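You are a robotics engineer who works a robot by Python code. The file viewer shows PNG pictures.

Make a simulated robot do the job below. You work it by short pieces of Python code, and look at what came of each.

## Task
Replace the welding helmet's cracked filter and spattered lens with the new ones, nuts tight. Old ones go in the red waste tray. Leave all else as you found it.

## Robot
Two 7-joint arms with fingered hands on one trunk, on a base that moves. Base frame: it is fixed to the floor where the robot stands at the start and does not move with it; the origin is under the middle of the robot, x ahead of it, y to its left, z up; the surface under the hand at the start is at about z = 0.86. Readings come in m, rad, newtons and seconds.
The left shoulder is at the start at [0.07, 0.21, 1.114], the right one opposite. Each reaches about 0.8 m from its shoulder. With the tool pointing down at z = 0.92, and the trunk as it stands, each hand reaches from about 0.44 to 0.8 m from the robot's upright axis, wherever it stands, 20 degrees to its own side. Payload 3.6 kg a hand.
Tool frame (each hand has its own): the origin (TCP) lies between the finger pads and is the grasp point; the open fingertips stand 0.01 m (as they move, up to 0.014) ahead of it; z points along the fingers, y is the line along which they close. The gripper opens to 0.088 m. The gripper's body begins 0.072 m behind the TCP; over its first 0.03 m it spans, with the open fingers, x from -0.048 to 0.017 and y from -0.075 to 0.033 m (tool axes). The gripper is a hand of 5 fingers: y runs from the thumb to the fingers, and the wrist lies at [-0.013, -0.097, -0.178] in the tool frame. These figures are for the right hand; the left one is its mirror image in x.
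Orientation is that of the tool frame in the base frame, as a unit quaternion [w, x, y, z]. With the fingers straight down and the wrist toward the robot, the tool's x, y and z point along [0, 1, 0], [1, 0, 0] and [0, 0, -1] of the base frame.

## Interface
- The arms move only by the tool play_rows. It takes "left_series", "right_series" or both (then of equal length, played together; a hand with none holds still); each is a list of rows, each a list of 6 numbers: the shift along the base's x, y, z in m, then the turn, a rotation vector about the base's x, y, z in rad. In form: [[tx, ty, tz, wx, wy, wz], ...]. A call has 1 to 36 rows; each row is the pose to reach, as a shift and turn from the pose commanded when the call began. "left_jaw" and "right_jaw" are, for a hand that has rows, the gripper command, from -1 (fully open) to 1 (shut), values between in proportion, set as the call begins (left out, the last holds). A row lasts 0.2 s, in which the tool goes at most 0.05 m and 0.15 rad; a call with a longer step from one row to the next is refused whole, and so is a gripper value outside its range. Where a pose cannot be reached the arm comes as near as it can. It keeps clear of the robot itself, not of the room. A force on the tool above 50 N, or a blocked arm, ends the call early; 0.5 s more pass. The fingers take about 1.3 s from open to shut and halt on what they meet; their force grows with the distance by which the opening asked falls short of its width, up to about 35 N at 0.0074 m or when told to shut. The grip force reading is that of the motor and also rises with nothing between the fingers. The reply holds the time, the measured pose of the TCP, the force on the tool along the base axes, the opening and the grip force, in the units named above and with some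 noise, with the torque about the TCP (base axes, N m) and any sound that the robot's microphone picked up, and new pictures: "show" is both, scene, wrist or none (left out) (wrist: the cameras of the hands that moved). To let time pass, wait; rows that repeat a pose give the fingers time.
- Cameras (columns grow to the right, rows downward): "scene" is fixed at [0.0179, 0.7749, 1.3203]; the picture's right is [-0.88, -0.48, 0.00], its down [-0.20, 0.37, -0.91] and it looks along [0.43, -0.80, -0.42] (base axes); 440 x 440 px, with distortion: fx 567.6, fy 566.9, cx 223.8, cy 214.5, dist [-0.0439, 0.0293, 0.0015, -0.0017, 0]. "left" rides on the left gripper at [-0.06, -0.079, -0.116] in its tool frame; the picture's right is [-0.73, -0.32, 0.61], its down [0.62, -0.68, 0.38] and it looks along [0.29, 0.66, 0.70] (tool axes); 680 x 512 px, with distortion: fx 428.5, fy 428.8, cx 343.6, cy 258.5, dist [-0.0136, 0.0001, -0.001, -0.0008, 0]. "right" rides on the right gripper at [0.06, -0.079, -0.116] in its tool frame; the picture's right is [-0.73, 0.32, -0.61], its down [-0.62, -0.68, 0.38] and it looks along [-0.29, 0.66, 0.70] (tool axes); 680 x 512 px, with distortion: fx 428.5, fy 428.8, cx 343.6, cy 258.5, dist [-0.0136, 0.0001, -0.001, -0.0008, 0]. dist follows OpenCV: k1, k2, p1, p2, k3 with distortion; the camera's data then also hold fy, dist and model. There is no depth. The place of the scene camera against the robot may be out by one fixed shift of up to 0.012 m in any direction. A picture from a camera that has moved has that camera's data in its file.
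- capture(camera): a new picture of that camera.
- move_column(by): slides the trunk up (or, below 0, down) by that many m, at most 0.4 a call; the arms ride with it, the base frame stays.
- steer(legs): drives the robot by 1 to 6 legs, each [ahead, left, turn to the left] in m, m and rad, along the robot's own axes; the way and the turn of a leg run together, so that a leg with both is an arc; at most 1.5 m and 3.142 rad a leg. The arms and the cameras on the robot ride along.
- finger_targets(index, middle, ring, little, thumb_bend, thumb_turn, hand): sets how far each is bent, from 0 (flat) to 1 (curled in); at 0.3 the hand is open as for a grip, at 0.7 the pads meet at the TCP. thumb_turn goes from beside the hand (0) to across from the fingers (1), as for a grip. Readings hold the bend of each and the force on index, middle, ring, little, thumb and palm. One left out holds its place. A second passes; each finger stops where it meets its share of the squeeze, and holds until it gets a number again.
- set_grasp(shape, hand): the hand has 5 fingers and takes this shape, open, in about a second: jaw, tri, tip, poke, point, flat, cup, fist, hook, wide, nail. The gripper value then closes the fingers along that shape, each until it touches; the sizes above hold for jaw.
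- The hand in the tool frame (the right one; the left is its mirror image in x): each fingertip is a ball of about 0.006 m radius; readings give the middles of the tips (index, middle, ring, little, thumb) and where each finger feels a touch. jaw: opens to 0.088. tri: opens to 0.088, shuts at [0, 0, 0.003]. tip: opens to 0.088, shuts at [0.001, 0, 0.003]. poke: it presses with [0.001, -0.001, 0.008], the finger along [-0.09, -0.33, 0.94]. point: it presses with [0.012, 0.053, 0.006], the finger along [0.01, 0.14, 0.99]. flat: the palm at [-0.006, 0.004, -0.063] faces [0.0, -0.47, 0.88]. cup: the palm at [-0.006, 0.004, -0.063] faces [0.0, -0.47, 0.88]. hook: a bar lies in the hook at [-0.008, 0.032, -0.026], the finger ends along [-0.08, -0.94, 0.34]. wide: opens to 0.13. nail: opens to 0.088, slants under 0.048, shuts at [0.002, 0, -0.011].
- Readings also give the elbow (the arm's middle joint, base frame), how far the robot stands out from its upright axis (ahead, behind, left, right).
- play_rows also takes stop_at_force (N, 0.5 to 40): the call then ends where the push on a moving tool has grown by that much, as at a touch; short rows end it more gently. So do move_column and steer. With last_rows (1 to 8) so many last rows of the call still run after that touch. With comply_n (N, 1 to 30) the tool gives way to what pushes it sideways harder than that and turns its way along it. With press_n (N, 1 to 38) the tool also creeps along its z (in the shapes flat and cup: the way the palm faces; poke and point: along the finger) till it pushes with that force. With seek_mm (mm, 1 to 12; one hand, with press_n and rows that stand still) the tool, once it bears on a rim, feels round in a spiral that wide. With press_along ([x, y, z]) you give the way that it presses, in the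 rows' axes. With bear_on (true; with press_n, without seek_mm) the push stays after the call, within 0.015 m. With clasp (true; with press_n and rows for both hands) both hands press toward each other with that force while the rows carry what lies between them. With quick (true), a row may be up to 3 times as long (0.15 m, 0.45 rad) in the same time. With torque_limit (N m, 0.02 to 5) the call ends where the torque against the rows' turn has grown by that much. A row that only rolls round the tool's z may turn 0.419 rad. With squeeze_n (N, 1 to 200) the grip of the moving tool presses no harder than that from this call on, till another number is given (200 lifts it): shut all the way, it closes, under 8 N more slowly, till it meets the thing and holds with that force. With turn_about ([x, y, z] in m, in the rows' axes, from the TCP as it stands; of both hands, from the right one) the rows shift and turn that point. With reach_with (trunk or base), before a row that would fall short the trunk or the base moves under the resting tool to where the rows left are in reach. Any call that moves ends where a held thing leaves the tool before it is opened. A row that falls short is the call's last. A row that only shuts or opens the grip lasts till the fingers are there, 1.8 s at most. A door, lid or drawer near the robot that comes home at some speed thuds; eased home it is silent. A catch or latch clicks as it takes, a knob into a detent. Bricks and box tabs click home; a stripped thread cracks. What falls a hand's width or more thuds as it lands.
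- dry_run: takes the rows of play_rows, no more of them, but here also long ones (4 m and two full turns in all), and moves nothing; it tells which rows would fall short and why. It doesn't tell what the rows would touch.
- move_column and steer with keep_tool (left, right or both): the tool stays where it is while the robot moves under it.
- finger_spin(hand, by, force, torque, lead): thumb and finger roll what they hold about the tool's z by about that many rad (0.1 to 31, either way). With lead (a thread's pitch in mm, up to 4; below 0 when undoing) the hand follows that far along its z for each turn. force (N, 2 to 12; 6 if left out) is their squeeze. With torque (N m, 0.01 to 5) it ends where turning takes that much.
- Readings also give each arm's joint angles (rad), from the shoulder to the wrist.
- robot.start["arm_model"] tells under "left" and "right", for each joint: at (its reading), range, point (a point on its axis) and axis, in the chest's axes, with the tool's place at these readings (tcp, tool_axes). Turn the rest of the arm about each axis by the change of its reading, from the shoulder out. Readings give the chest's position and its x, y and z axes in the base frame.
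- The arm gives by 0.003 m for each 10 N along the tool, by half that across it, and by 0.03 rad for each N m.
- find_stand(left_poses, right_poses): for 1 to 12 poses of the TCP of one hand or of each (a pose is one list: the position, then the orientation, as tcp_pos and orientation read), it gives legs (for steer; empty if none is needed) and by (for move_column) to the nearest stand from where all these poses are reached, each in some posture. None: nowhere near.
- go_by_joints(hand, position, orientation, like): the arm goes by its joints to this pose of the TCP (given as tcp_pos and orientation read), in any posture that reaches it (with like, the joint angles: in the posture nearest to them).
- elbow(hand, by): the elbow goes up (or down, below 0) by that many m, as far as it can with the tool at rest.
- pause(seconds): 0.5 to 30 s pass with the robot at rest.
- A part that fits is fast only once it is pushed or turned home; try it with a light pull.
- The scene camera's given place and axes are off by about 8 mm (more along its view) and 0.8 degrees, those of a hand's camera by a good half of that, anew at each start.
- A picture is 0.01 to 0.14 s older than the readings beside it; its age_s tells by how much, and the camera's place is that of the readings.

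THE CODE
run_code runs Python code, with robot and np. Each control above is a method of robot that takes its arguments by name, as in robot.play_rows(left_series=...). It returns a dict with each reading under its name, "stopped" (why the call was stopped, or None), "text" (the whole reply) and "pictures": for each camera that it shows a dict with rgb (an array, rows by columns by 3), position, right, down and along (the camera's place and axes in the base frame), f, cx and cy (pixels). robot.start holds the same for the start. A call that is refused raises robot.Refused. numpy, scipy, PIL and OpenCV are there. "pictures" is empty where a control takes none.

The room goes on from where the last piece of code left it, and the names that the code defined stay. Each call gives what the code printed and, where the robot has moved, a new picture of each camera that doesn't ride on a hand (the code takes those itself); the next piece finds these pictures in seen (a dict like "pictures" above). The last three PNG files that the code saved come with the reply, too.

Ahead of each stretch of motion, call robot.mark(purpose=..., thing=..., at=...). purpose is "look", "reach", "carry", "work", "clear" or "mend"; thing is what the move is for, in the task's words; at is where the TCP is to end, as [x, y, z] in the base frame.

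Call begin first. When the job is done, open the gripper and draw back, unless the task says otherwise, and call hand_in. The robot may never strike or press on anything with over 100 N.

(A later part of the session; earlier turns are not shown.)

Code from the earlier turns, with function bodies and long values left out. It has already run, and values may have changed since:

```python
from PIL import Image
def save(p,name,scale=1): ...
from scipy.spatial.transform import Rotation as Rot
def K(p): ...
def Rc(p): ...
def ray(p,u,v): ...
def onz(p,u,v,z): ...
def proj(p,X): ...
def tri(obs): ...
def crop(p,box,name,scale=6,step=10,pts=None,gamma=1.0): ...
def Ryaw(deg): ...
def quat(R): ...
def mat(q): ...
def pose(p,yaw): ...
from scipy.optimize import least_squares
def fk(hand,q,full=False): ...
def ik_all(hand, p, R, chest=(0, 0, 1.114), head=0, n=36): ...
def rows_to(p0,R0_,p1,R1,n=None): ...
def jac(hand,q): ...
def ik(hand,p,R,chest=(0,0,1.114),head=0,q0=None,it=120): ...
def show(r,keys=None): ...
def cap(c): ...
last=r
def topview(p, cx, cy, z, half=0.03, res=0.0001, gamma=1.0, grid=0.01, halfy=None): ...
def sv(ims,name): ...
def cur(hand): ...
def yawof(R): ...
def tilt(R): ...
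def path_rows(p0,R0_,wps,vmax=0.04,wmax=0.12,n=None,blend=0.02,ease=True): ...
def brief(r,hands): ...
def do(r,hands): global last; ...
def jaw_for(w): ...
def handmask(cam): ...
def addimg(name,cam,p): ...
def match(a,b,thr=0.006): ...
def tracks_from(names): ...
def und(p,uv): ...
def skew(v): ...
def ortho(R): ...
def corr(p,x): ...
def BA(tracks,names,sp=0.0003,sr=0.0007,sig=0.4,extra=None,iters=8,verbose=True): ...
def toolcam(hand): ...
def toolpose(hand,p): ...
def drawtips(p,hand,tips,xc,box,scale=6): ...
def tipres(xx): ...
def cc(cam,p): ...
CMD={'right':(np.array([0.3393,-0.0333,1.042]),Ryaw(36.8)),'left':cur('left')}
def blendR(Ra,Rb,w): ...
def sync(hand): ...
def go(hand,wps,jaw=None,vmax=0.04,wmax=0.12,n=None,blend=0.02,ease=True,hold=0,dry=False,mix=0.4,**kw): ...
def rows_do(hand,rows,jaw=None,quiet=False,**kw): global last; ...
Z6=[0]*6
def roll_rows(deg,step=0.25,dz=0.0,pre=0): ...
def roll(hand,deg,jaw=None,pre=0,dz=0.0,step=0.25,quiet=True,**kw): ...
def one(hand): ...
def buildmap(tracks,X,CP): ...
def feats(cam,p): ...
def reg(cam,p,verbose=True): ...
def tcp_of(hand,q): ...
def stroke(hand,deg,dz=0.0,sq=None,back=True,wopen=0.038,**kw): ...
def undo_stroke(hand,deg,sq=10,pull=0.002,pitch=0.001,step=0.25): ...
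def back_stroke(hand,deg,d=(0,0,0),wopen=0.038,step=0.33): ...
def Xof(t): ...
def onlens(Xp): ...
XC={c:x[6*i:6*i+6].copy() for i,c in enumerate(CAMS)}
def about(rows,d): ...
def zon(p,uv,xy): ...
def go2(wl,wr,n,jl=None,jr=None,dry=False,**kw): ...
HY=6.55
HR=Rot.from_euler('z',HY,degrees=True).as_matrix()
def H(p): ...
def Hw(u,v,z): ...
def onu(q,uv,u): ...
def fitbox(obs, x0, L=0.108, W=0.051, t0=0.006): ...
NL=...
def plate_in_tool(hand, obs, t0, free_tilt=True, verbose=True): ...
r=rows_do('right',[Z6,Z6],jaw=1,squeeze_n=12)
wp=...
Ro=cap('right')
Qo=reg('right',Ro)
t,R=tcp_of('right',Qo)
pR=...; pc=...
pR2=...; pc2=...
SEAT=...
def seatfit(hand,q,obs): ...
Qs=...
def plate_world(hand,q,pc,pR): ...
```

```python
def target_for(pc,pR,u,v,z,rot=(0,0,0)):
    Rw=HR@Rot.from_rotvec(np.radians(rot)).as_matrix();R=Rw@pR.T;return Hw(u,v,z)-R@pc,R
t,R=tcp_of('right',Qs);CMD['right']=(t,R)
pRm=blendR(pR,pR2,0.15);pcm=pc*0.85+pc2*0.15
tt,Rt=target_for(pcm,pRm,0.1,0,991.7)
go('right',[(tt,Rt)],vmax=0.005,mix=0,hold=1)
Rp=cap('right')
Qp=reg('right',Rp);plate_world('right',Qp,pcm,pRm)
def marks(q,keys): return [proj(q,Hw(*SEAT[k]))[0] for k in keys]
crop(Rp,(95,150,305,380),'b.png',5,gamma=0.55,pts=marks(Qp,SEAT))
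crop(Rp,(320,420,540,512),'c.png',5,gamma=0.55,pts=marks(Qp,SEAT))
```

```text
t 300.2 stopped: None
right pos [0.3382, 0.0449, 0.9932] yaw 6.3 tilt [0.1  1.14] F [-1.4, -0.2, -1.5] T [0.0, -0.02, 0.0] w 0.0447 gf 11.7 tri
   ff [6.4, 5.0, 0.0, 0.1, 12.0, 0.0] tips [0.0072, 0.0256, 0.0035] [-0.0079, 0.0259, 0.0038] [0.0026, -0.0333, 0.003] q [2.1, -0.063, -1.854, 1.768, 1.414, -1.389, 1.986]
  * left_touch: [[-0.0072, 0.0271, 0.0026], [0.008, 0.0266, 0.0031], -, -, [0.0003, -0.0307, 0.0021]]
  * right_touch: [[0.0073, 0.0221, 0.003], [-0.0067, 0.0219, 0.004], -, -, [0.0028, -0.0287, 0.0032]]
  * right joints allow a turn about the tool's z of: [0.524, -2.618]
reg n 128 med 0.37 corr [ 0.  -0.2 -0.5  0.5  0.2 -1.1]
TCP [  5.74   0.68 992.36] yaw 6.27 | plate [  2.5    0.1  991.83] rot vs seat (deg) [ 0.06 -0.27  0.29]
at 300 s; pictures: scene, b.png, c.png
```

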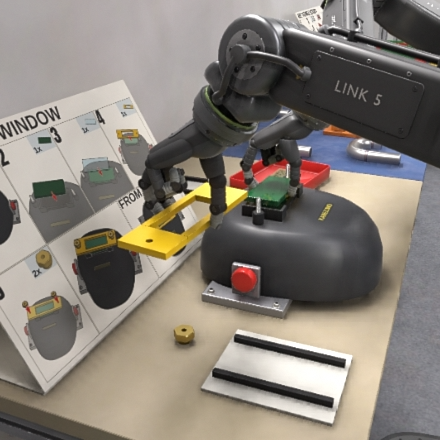

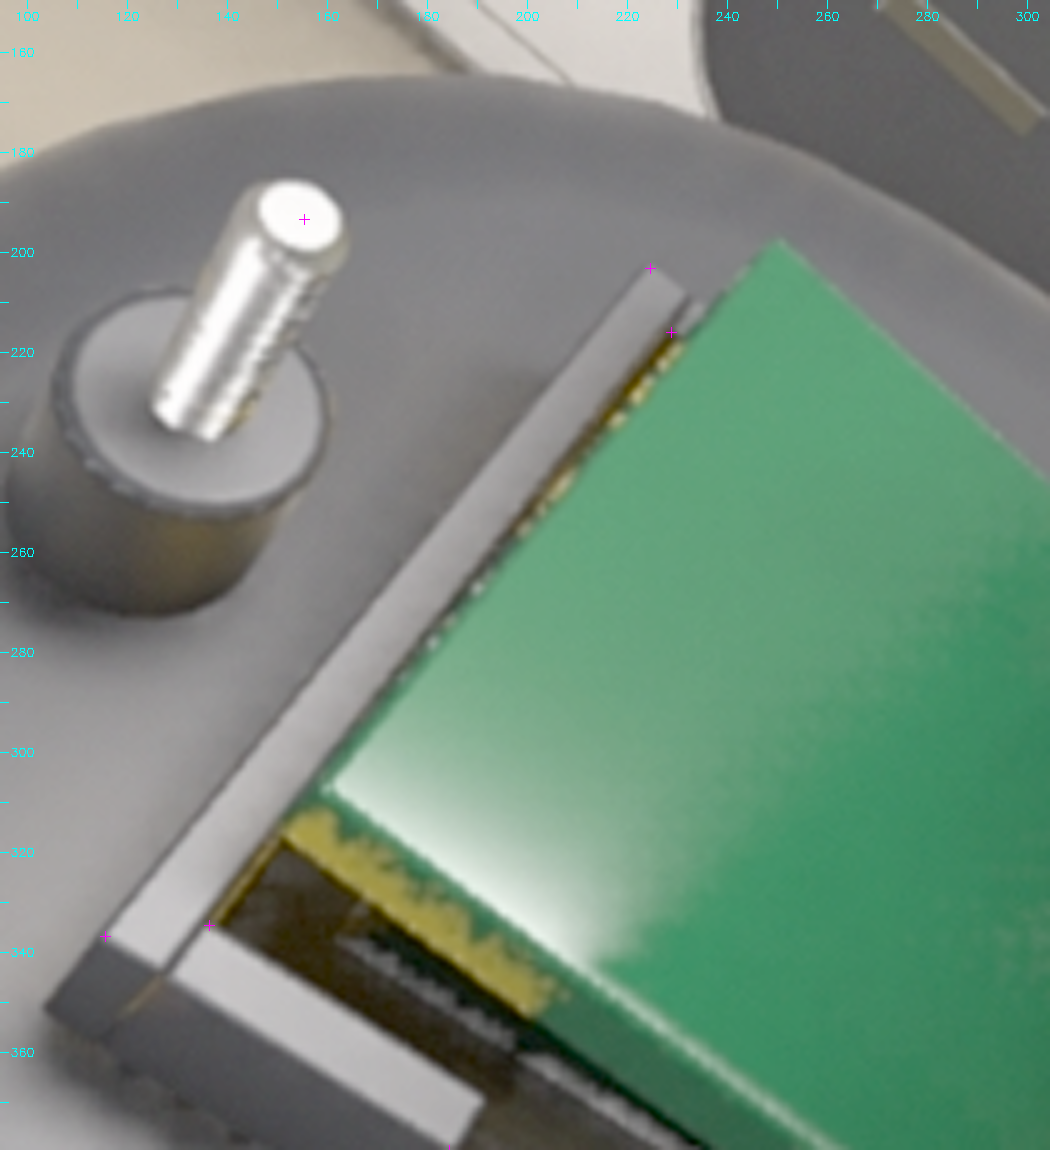

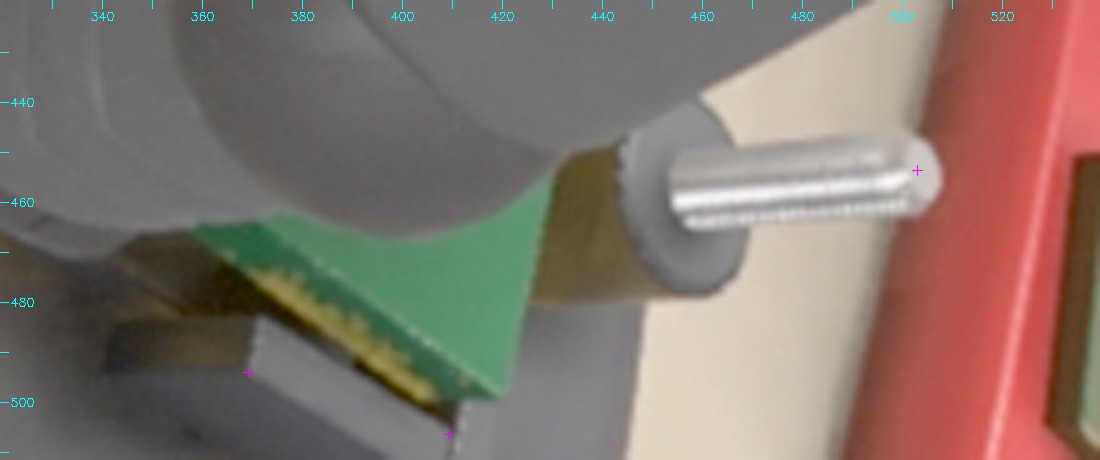

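```python
obs=[((250.3,196.7),1,1,0),((158.5,305.3),-1,1,0),((150.3,316.5),-1,1,1),((420.7,499.7),-1,-1,0),((405.5,500.3),-1,-1,1)]
pc,pR=plate_in_tool('right',obs,0.007);pc2,pR2=plate_in_tool('right',obs,0.007,free_tilt=False)
plate_world('right',Qp,pc,pR);plate_world('right',Qp,pc2,pR2)
Rp2=cap('right');print(np.abs(Rp2['rgb'].astype(int)-Rp['rgb']).mean())
sv([Ro['rgb'][150:512,100:500],Rp['rgb'][150:512,100:500]],'a0.png');Image.open('a0.png').resize((1600,724),Image.LANCZOS).save('a.png')
print(last['text'])
```

```text
in tool (mm) [-0.5  -3.82  0.31] +- [0.08 0.14 0.22] rot deg [ 2.33  0.98 -1.33] +- [0.32 0.42 0.14] res [-0.4  0.2  0.4  1.8 -0.2 -2.1  0.   0.5  0.2 -0.4  0.5  0.2]
in tool (mm) [-0.74 -3.    1.59] +- [0.07 0.08 0.15] rot deg [ 0.11 -0.05 -2.23] +- [0.06 0.06 0.07] res [-0.5  2.5 -0.8  0.9  0.  -2.8  0.4  0.3  1.1 -0.6  0.8 -0.4]
TCP [  5.74   0.68 992.36] yaw 6.27 | plate [  1.92   0.2  992.02] rot vs seat (deg) [ 3.41  0.74 -1.6 ]
TCP [  5.74   0.68 992.36] yaw 6.27 | plate [  2.74  -0.02 990.74] rot vs seat (deg) [ 1.19 -0.28 -2.52]
0.9843319163602942
time: 300.2
left_tcp_pos: [0.3304, 0.2926, 1.0485]
left_orientation: [0.0, 0.706, 0.709, 0.002]
left_force: [-1.0, -0.3, -1.7]
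left_wrist_torque: [0.03, -0.02, 0.01]
left_gripper_width: 0.0512
left_gripper_force: 13.9
left_shape: tri
left_bend: [0.48, 0.48, 1.0, 1.0, 0.46, 0.99]
left_finger forces: [6.4, 6.7, 0.1, 0.1, 13.0, 0.0]
left_fingertips: [[-0.0075, 0.0304, 0.0032], [0.0077, 0.0301, 0.0033], [0.0221, -0.0029, -0.0547], [0.0317, -0.0045, -0.0584], [0.0003, -0.0351, 0.0021]]
left_touch: [[-0.0072, 0.0271, 0.0026], [0.008, 0.0266, 0.0031], -, -, [0.0003, -0.0307, 0.0021]]
left_joint angles: [-0.565, 1.773, 0.806, 1.916, 1.637, -1.098, 0.283]
left_elbow: [-0.0528, 0.345, 1.1772]
right_tcp_pos: [0.3382, 0.0449, 0.9932]
right_orientation: [-0.006, 0.667, 0.745, 0.008]
right_force: [-1.4, -0.2, -1.5]
right_wrist_torque: [0.0, -0.02, 0.0]
right_gripper_width: 0.0447
right_gripper_force: 11.7
right_shape: tri
right_bend: [0.52, 0.52, 1.0, 1.0, 0.47, 0.99]
right_finger forces: [6.4, 5.0, 0.0, 0.1, 12.0, 0.0]
right_fingertips: [[0.0072, 0.0256, 0.0035], [-0.0079, 0.0259, 0.0038], [-0.0213, -0.0036, -0.0558], [-0.0309, -0.0046, -0.0593], [0.0026, -0.0333, 0.003]]
right_touch: [[0.0073, 0.0221, 0.003], [-0.0067, 0.0219, 0.004], -, -, [0.0028, -0.0287, 0.0032]]
right_joint angles: [2.1, -0.063, -1.854, 1.768, 1.414, -1.389, 1.986]
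right_elbow: [0.3095, -0.254, 1.2615]
right joints allow a turn about the tool's z of: [0.524, -2.618]
trunk travel left (down, up): [-0.653, 0.287]
robot x, y, heading: [-0.0626, -0.1751, 0.244]
stands out: [0.551, 0.267, 0.577, 0.267]
chest position: [-0.0589, -0.1747, 1.1177]
chest axes: [[0.9705, 0.241, -0.0024], [-0.241, 0.9705, -0.002], [0.0019, 0.0025, 1.0]]
at 300 s; pictures: a0.png, a.png
```

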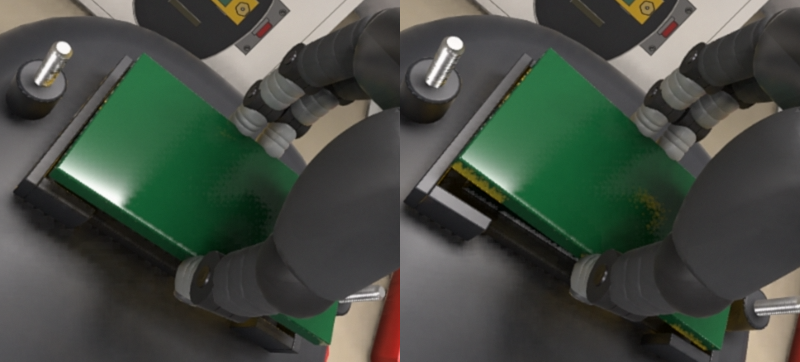

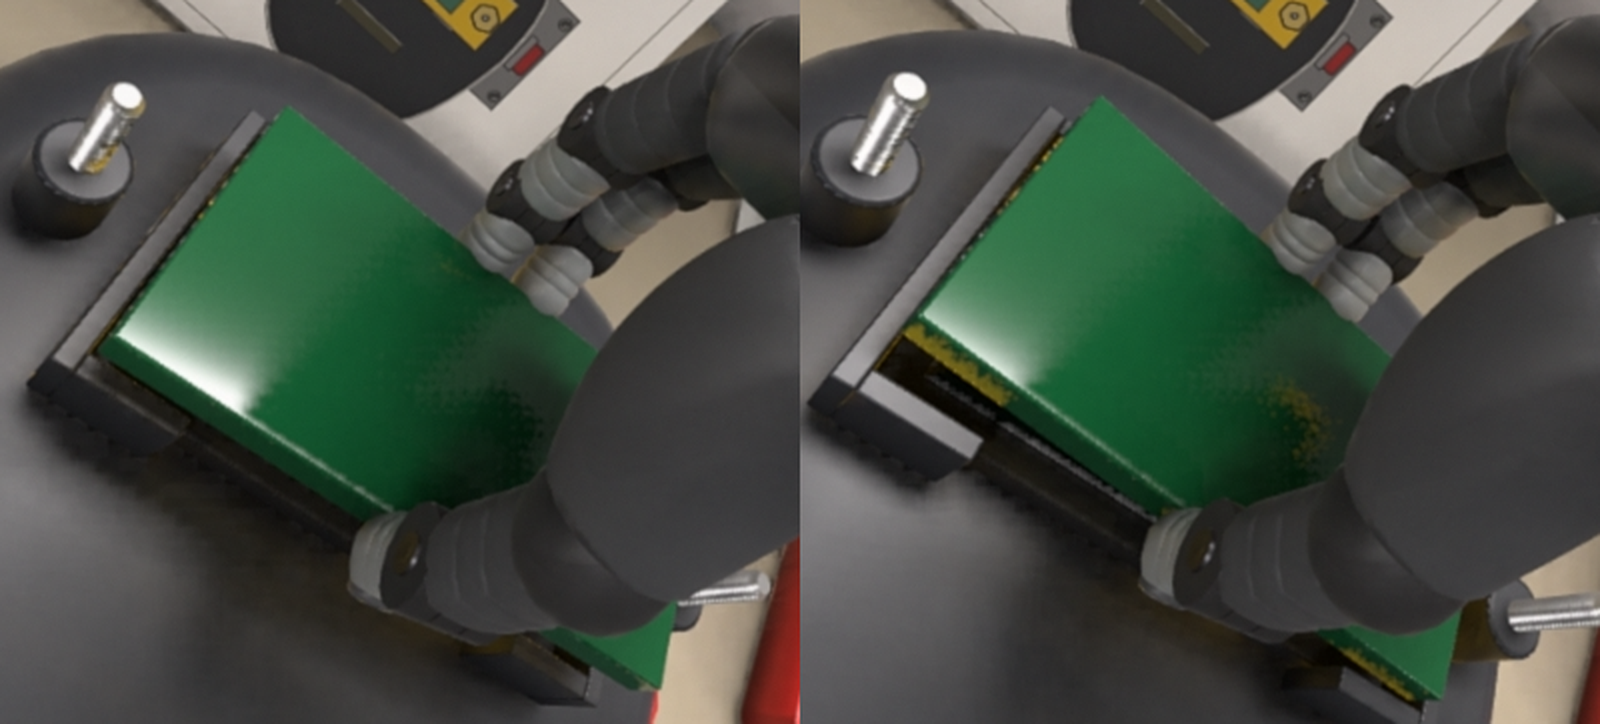

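```python
t,R=tcp_of('right',Qp);CMD['right']=(t,R)
Rt=Rot.from_rotvec(HR@np.radians([-1.5,0,0.5])).as_matrix()@R
go('right',[(t+HR@np.array([-0.0019,0,0.0005]),Rt)],n=3,ease=False,mix=0,hold=3)
Rq=cap('right')
Qq=reg('right',Rq);plate_world('right',Qq,pc,pR)
tc=corr(toolcam('right'),XC['right'])
def pmarks(pc,pR,t0,hand='right'):
    tc=corr(toolcam(hand),XC[hand]);return [proj(tc,pc+pR@np.array([su*0.0255,sv*0.054,-b*t0]))[0] for su,sv,b in [(1,1,0),(-1,1,0),(-1,1,1),(-1,-1,0),(-1,-1,1)]]
crop(Rq,(95,150,305,380),'b.png',5,gamma=0.55,pts=marks(Qq,SEAT)+pmarks(pc,pR,0.007))
crop(Rq,(320,420,540,512),'c.png',5,gamma=0.55,pts=marks(Qq,SEAT)+pmarks(pc,pR,0.007))
print(last['chest position'],last['right_elbow'])
```

```text
t 301.5 stopped: None
right pos [0.3374, 0.0432, 0.9927] yaw 6.7 tilt [ 0.26 -0.23] F [-0.4, 1.0, 0.2] T [0.01, 0.0, 0.01] w 0.0445 gf 12.4 tri
   ff [6.4, 5.5, 0.0, 0.0, 11.5, 0.1] tips [0.0072, 0.0256, 0.0035] [-0.0079, 0.0259, 0.0038] [0.0007, -0.033, 0.0031] q [2.105, -0.07, -1.852, 1.765, 1.426, -1.4, 1.963]
  * left_mean force: [0.02, 0.06, -0.58]
  * left_touch: [[-0.0086, 0.0271, 0.0025], [0.0078, 0.0269, 0.0032], -, -, [-0.0001, -0.0313, 0.0016]]
  * right_mean force: [0.18, 0.83, -0.7]
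  * right_touch: [[0.0074, 0.0218, 0.003], [-0.0081, 0.0219, 0.0043], -, -, [0.0006, -0.0292, 0.0027]]
  * right joints allow a turn about the tool's z of: [0.349, -2.618]
reg n 116 med 0.31 corr [-0.   0.1  0.7 -1.5 -1.1 -0.2]
TCP [  4.1   -0.17 993.08] yaw 6.72 | plate [  0.28  -0.69 992.76] rot vs seat (deg) [ 2.12  0.84 -1.16]
[-0.0588, -0.1743, 1.1176] [0.3077, -0.253, 1.263]
at 302 s; pictures: scene, b.png, c.png
```

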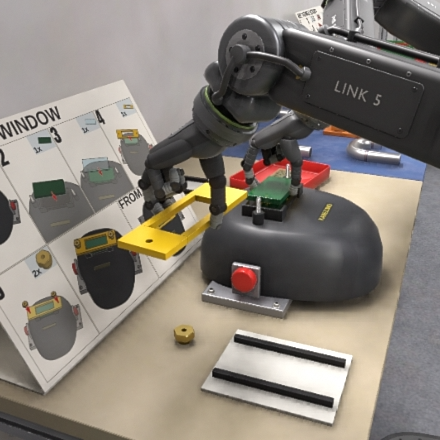

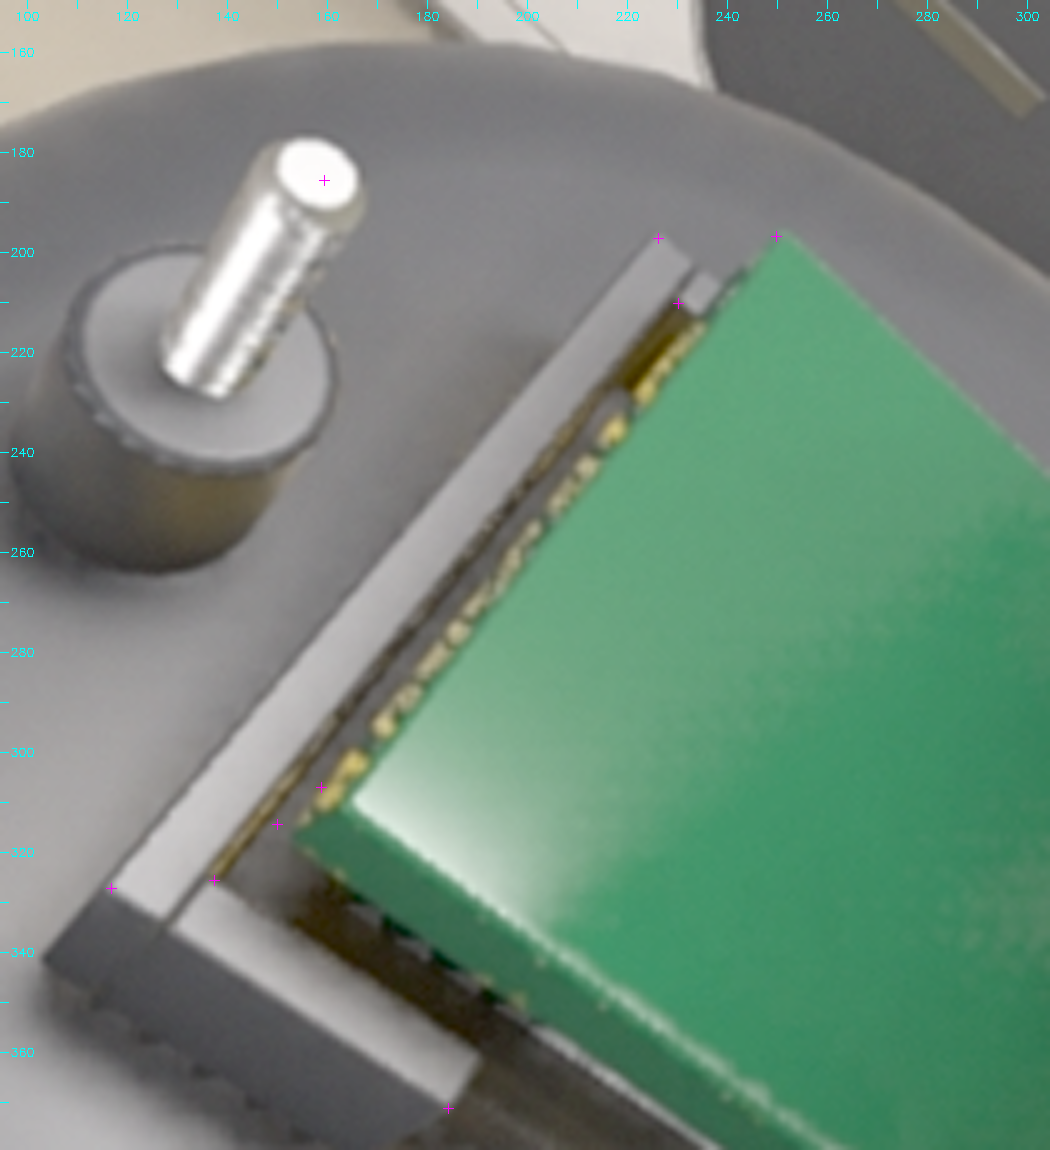

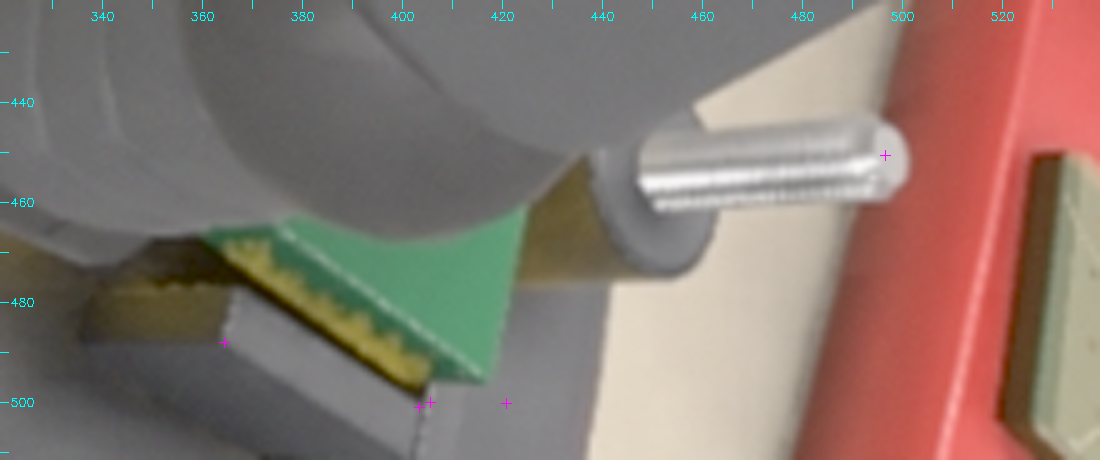

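```python
obs=[((251.5,195),1,1,0),((162.7,308.3),-1,1,0),((153.3,317.3),-1,1,1),((417,496),-1,-1,0)]
pc,pR=plate_in_tool('right',obs,0.007)
t,R,c,Rw=plate_world('right',Qq,pc,pR)
for su,sv_ in [(1,1),(-1,1),(1,-1),(-1,-1)]: print(su,sv_,H(c+Rw@np.array([su*0.0255,sv_*0.054,-0.007])))
save(Rq,'a.png',1.6);crop(seen['scene'],(225,150,325,240),'b.png',9,gamma=0.6)
Lq=cap('left');save(Lq,'c.png',1.3)
```

```text
in tool (mm) [-0.9  -3.24  0.89] +- [0.1  0.17 0.24] rot deg [ 4.73  0.74 -0.09] +- [0.32 0.43 0.13] res [-0.   0.2  0.2  1.1 -0.3 -1.3  0.2 -0.   1.1  0.2]
TCP [  4.1   -0.17 993.08] yaw 6.72 | plate [  0.86  -1.09 992.19] rot vs seat (deg) [4.52 0.61 0.09]
1 1 [ 26.23  53.34 989.2 ]
-1 1 [-24.77  53.25 989.74]
1 -1 [ 26.35 -54.32 980.69]
-1 -1 [-24.65 -54.42 981.23]
at 302 s; pictures: a.png, b.png, c.png
```

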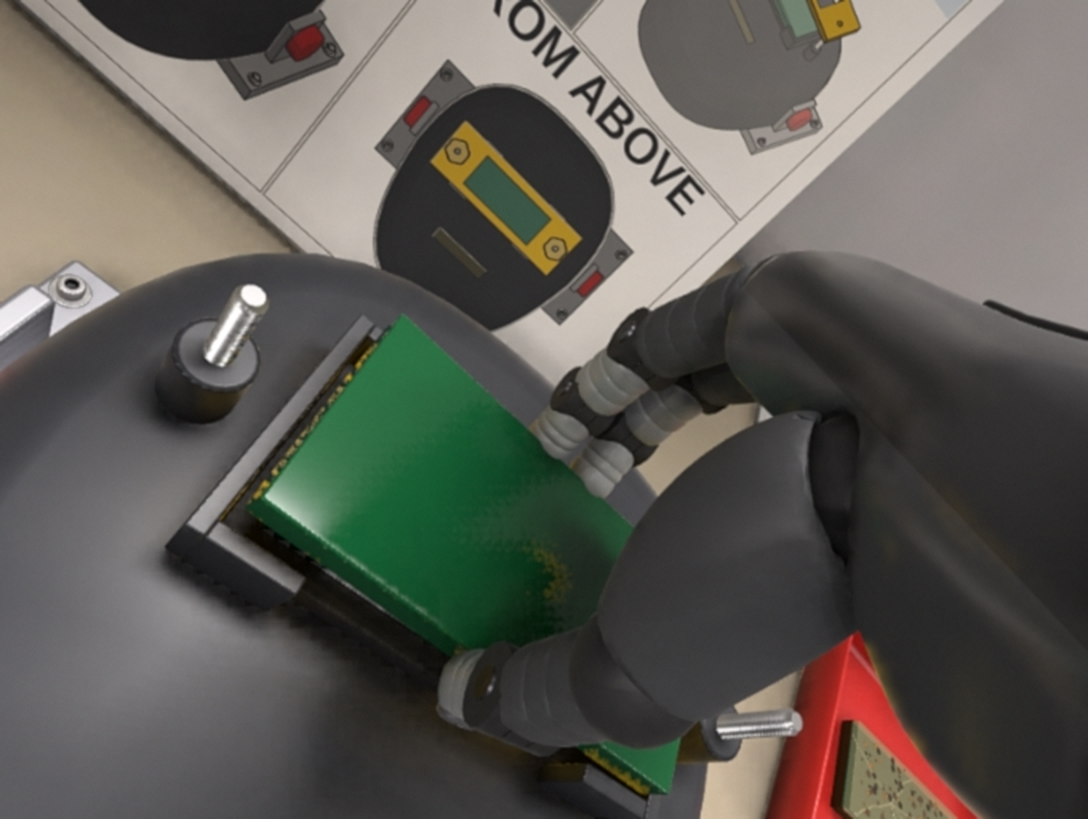

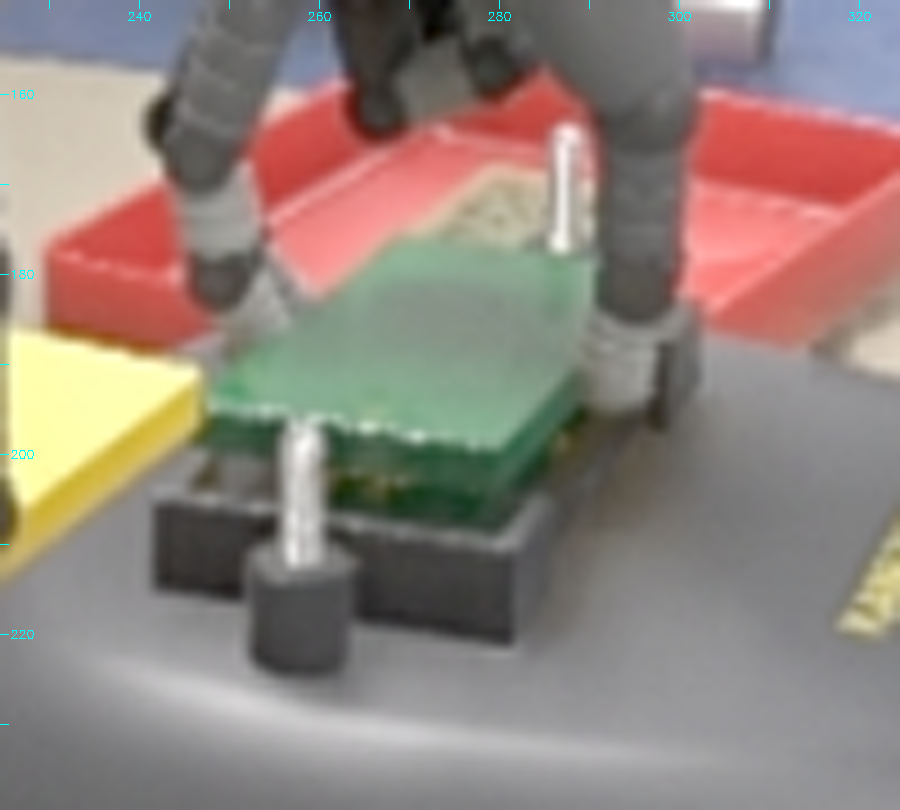

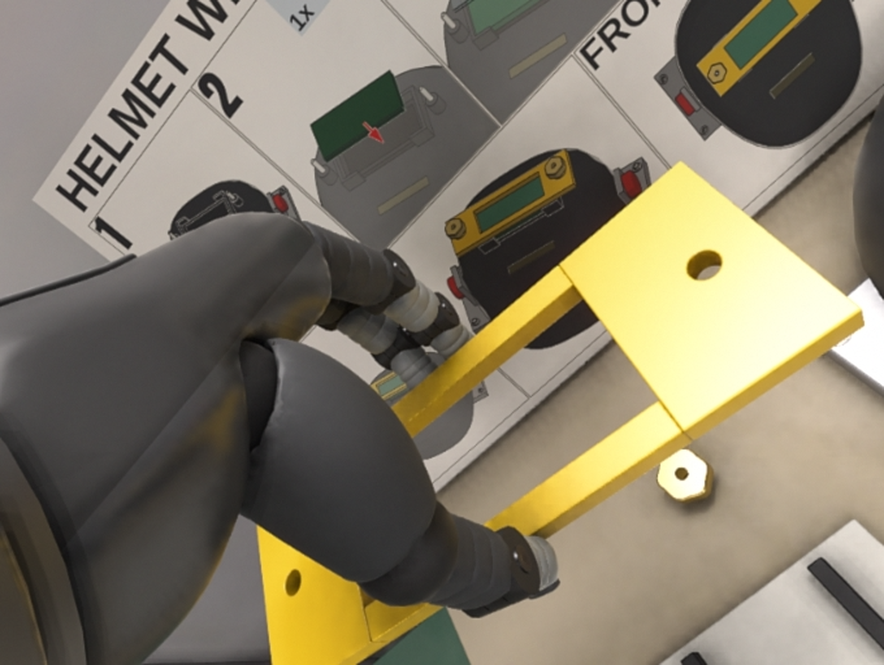

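```python
t,R=tcp_of('right',Qq);CMD['right']=(t,R)
p1=t+HR@np.array([-0.0007,0.0007,-0.003]);p2=t+HR@np.array([-0.0007,0.0007,-0.0145])
go('right',[(p1,R),(p2,R)],vmax=0.0012,ease=False,blend=0.001,stop_at_force=3.5)
Rr=cap('right')
Qr=reg('right',Rr);t,R=tcp_of('right',Qr);print(H(t),yawof(R),tilt(R))
def seatplate(q,ztop,t0): return [proj(q,Hw(su*25.5,sv*54,ztop-b*t0))[0] for su,sv,b in [(1,1,0),(-1,1,0),(-1,-1,0)]]
crop(Rr,(95,140,305,370),'b.png',5,gamma=0.55,pts=marks(Qr,SEAT)+seatplate(Qr,980,7))
crop(Rr,(330,420,550,512),'c.png',5,gamma=0.55,pts=marks(Qr,SEAT)+seatplate(Qr,980,7))
```

```text
t 304.5 stopped: None
right pos [0.3352, 0.0444, 0.9803] yaw 6.6 tilt [ 0.26 -0.23] F [1.8, 1.0, 0.5] T [-0.02, -0.01, -0.05] w 0.0447 gf 11.8 tri
   ff [6.6, 6.2, 0.1, 0.0, 11.7, 0.0] tips [0.0072, 0.0256, 0.0035] [-0.0074, 0.0262, 0.0036] [-0.0004, -0.0322, 0.0029] q [2.082, -0.082, -1.871, 1.77, 1.4, -1.393, 1.991]
  * left_touch: [[-0.0077, 0.0273, 0.0034], [0.008, 0.0267, 0.0032], -, -, [0.0, -0.0309, 0.0026]]
  * right_touch: [[0.0067, 0.0222, 0.0031], [-0.0066, 0.0216, 0.004], -, -, [0.0002, -0.0281, 0.0032]]
  * right joints allow a turn about the tool's z of: [0.349, -2.618]
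reg n 117 med 0.35 corr [ 0.6 -0.2  1.6 -2.   0.1  0.5]
[  2.87   0.94 979.64] 6.542912780895953 [ 0.1687 -0.2626]
at 305 s; pictures: scene, b.png, c.png
```

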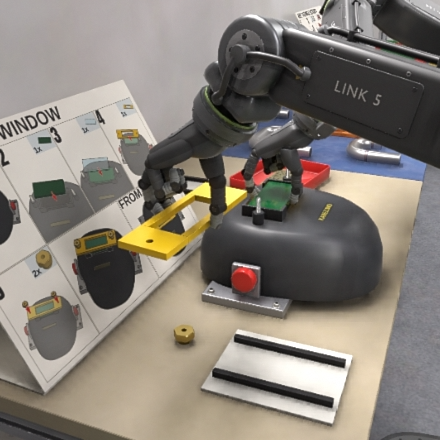

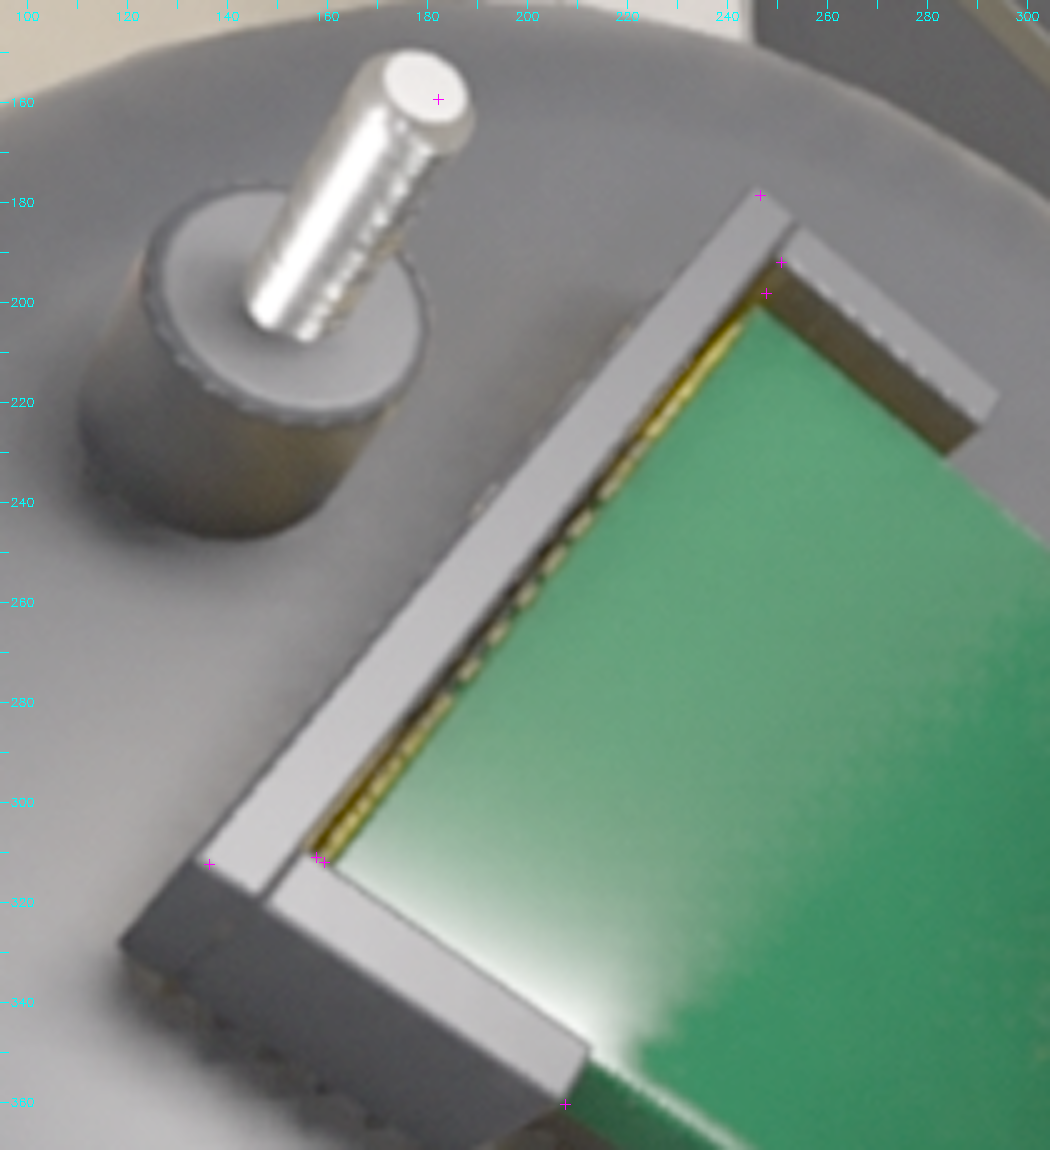

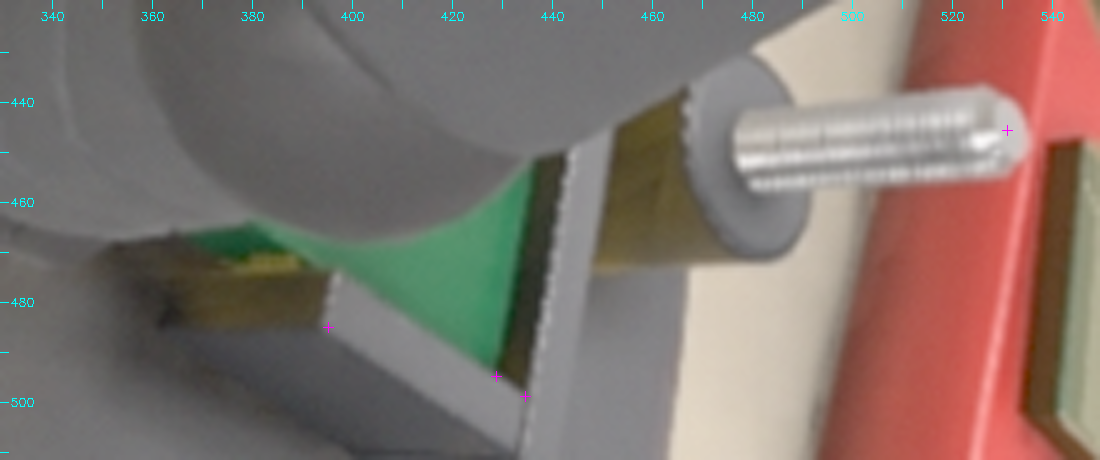

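```python
CMD['right']=(t,R)
robot.mark(purpose='clear',thing='new filter',at=[0.335,0.043,1.03])
rows_do('right',[Z6],jaw=jaw_for(0.068),quiet=True);one('right')
go('right',[(t+[0,0,0.05],R)],vmax=0.02,mix=0.3)
Rs=cap('right');save(Rs,'a.png',1.5)
Qs_=reg('right',Rs)
sv(topview(Qs_,0.333,0.043,0.980,half=0.045,halfy=0.1,res=0.00018,gamma=0.6),'c.png')
wp=[([0.40,-0.04,1.045],Ryaw(6.7)),([0.55,-0.16,1.02],Ryaw(6.7)),([0.68,-0.16,0.96],Ryaw(6.75)),([0.7028,-0.1577,0.915],Ryaw(6.75))]
go('right',wp+[([0.7028,-0.1577,0.88],Ryaw(6.75))],dry=True)
```

```text
t 306.2 [0.3354, 0.0428, 0.9786] yaw 6.6 [ 0.3 -0.2] F [0.1, 0.0, -0.3] Tz 0.0 w 0.0682 gf 0.1  
t 307.6 stopped: None
right pos [0.3358, 0.0441, 1.0292] yaw 6.6 tilt [ 0.26 -0.23] F [0.7, 0.1, 0.1] T [0.0, 0.02, 0.01] w 0.0682 gf 0.1 tri
   ff [0.1, 0.0, 0.0, 0.1, 0.1, 0.1] tips [0.0069, 0.0398, 0.0033] [-0.0068, 0.0395, 0.004] [0.0004, -0.041, 0.0027] q [2.18, -0.056, -1.812, 1.731, 1.513, -1.417, 1.897]
  * left_touch: [[-0.008, 0.0266, 0.0031], [0.0066, 0.0272, 0.0025], -, -, [-0.0003, -0.0313, 0.003]]
  * right joints allow a turn about the tool's z of: [0.349, -2.618]
reg n 225 med 0.30 corr [ 0.6 -0.4  0.2 -0.1 -0.5 -0.1]
15 every row is in reach
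right fingertips at the last pose, as now bent (base frame): [[0.742, -0.146, 0.876], [0.743, -0.16, 0.875], [0.699, -0.18, 0.926], [0.699, -0.19, 0.931], [0.662, -0.163, 0.876]]
at 308 s; pictures: scene, a.png, c.png
```

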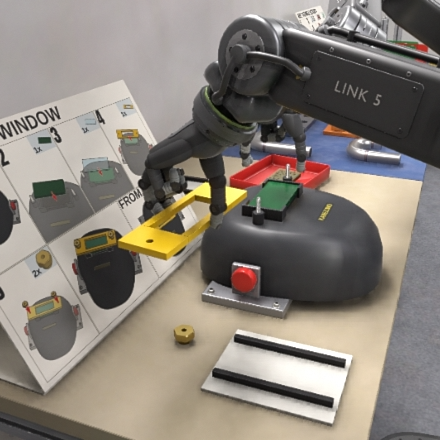

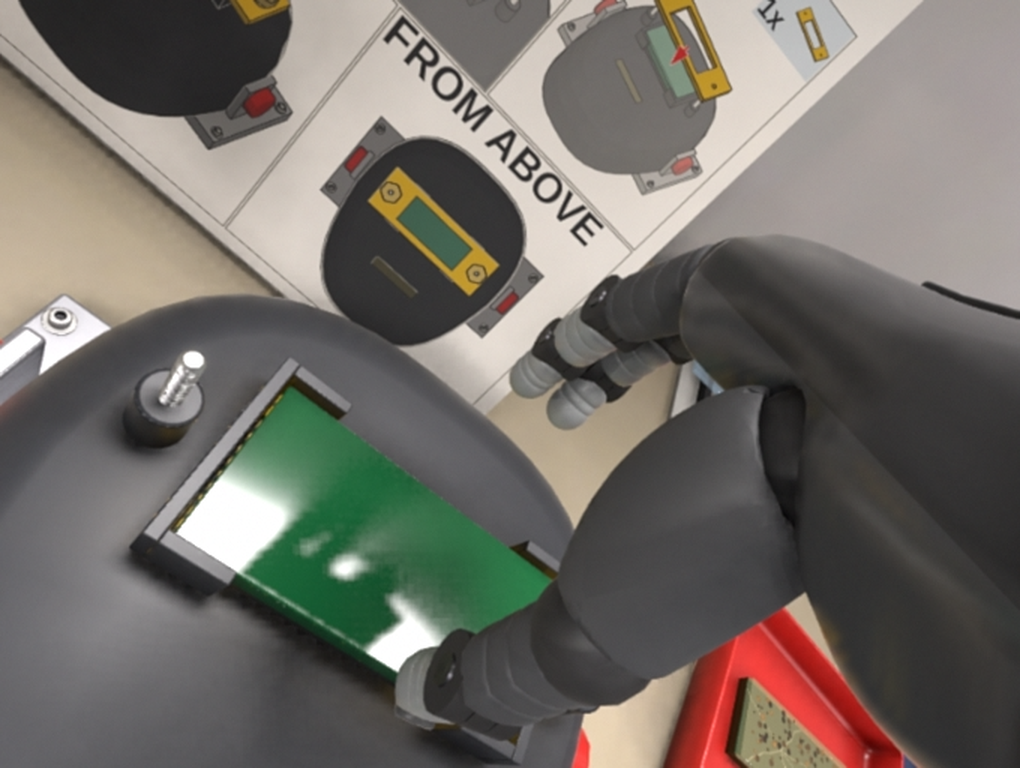

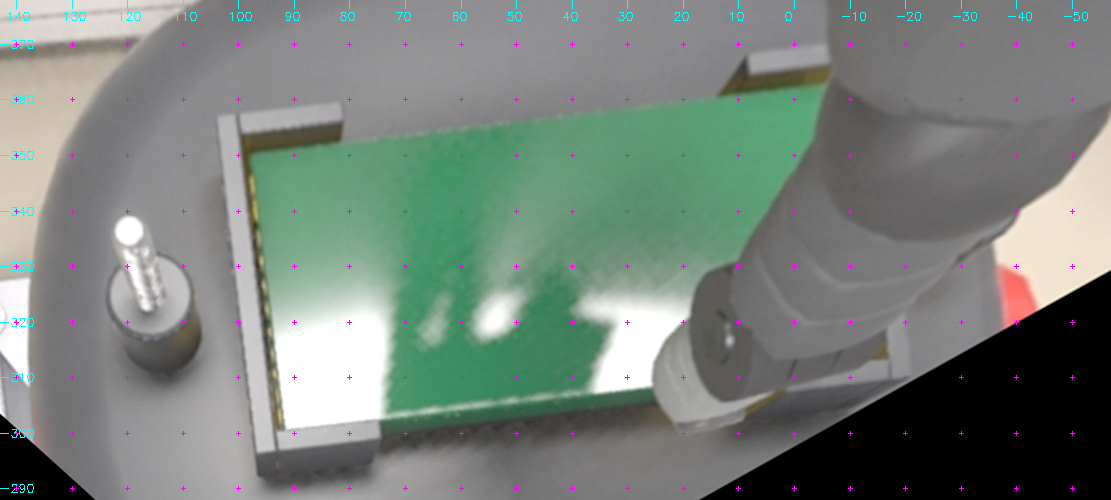

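```python
robot.mark(purpose='reach',thing='new lens',at=[0.7028,-0.1577,0.880])
wp[-1]=([0.7028,-0.1577,0.90],Ryaw(6.75))
go('right',wp,vmax=0.035,jaw=jaw_for(0.066),hold=1)
Rt1=cap('right');save(Rt1,'a.png',1.5);print(toolpose('right',Rt1)[0])
q=cc('right',Rt1)
crop(Rt1,(110,190,290,370),'b.png',6,gamma=0.7,pts=[proj(q,NL[:3]+Rot.from_euler('z',NL[3]).as_matrix()@np.array([su*0.0255,sv_*0.054,0]))[0] for su in(1,-1) for sv_ in (1,-1)])
crop(Rt1,(340,440,450,512),'c.png',7,gamma=0.7,pts=[proj(q,NL[:3]+Rot.from_euler('z',NL[3]).as_matrix()@np.array([su*0.0255,sv_*0.054,0]))[0] for su in(1,-1) for sv_ in (1,-1)])
```

```text
t 312.1 stopped: None
right pos [0.7037, -0.1576, 0.8998] yaw 6.7 tilt [ 0.17 -0.15] F [-1.1, 0.6, 0.2] T [0.04, 0.05, -0.04] w 0.0659 gf 0.1 tri
   ff [0.1, 0.1, 0.1, 0.0, 0.0, 0.0] tips [0.0076, 0.0389, 0.0035] [-0.0069, 0.0384, 0.0043] [0.0, -0.0403, 0.0031] q [1.669, 0.253, -2.033, 0.754, 1.511, -0.827, 0.777]
  * left_touch: [[-0.0065, 0.0278, 0.0046], [0.0078, 0.027, 0.0024], -, -, [-0.001, -0.0314, 0.0031]]
  * right joints allow a turn about the tool's z of: [0.524, -0.524]
[ 0.7025 -0.1591  0.9009]
at 312 s; pictures: scene, a.png, b.png, c.png
```

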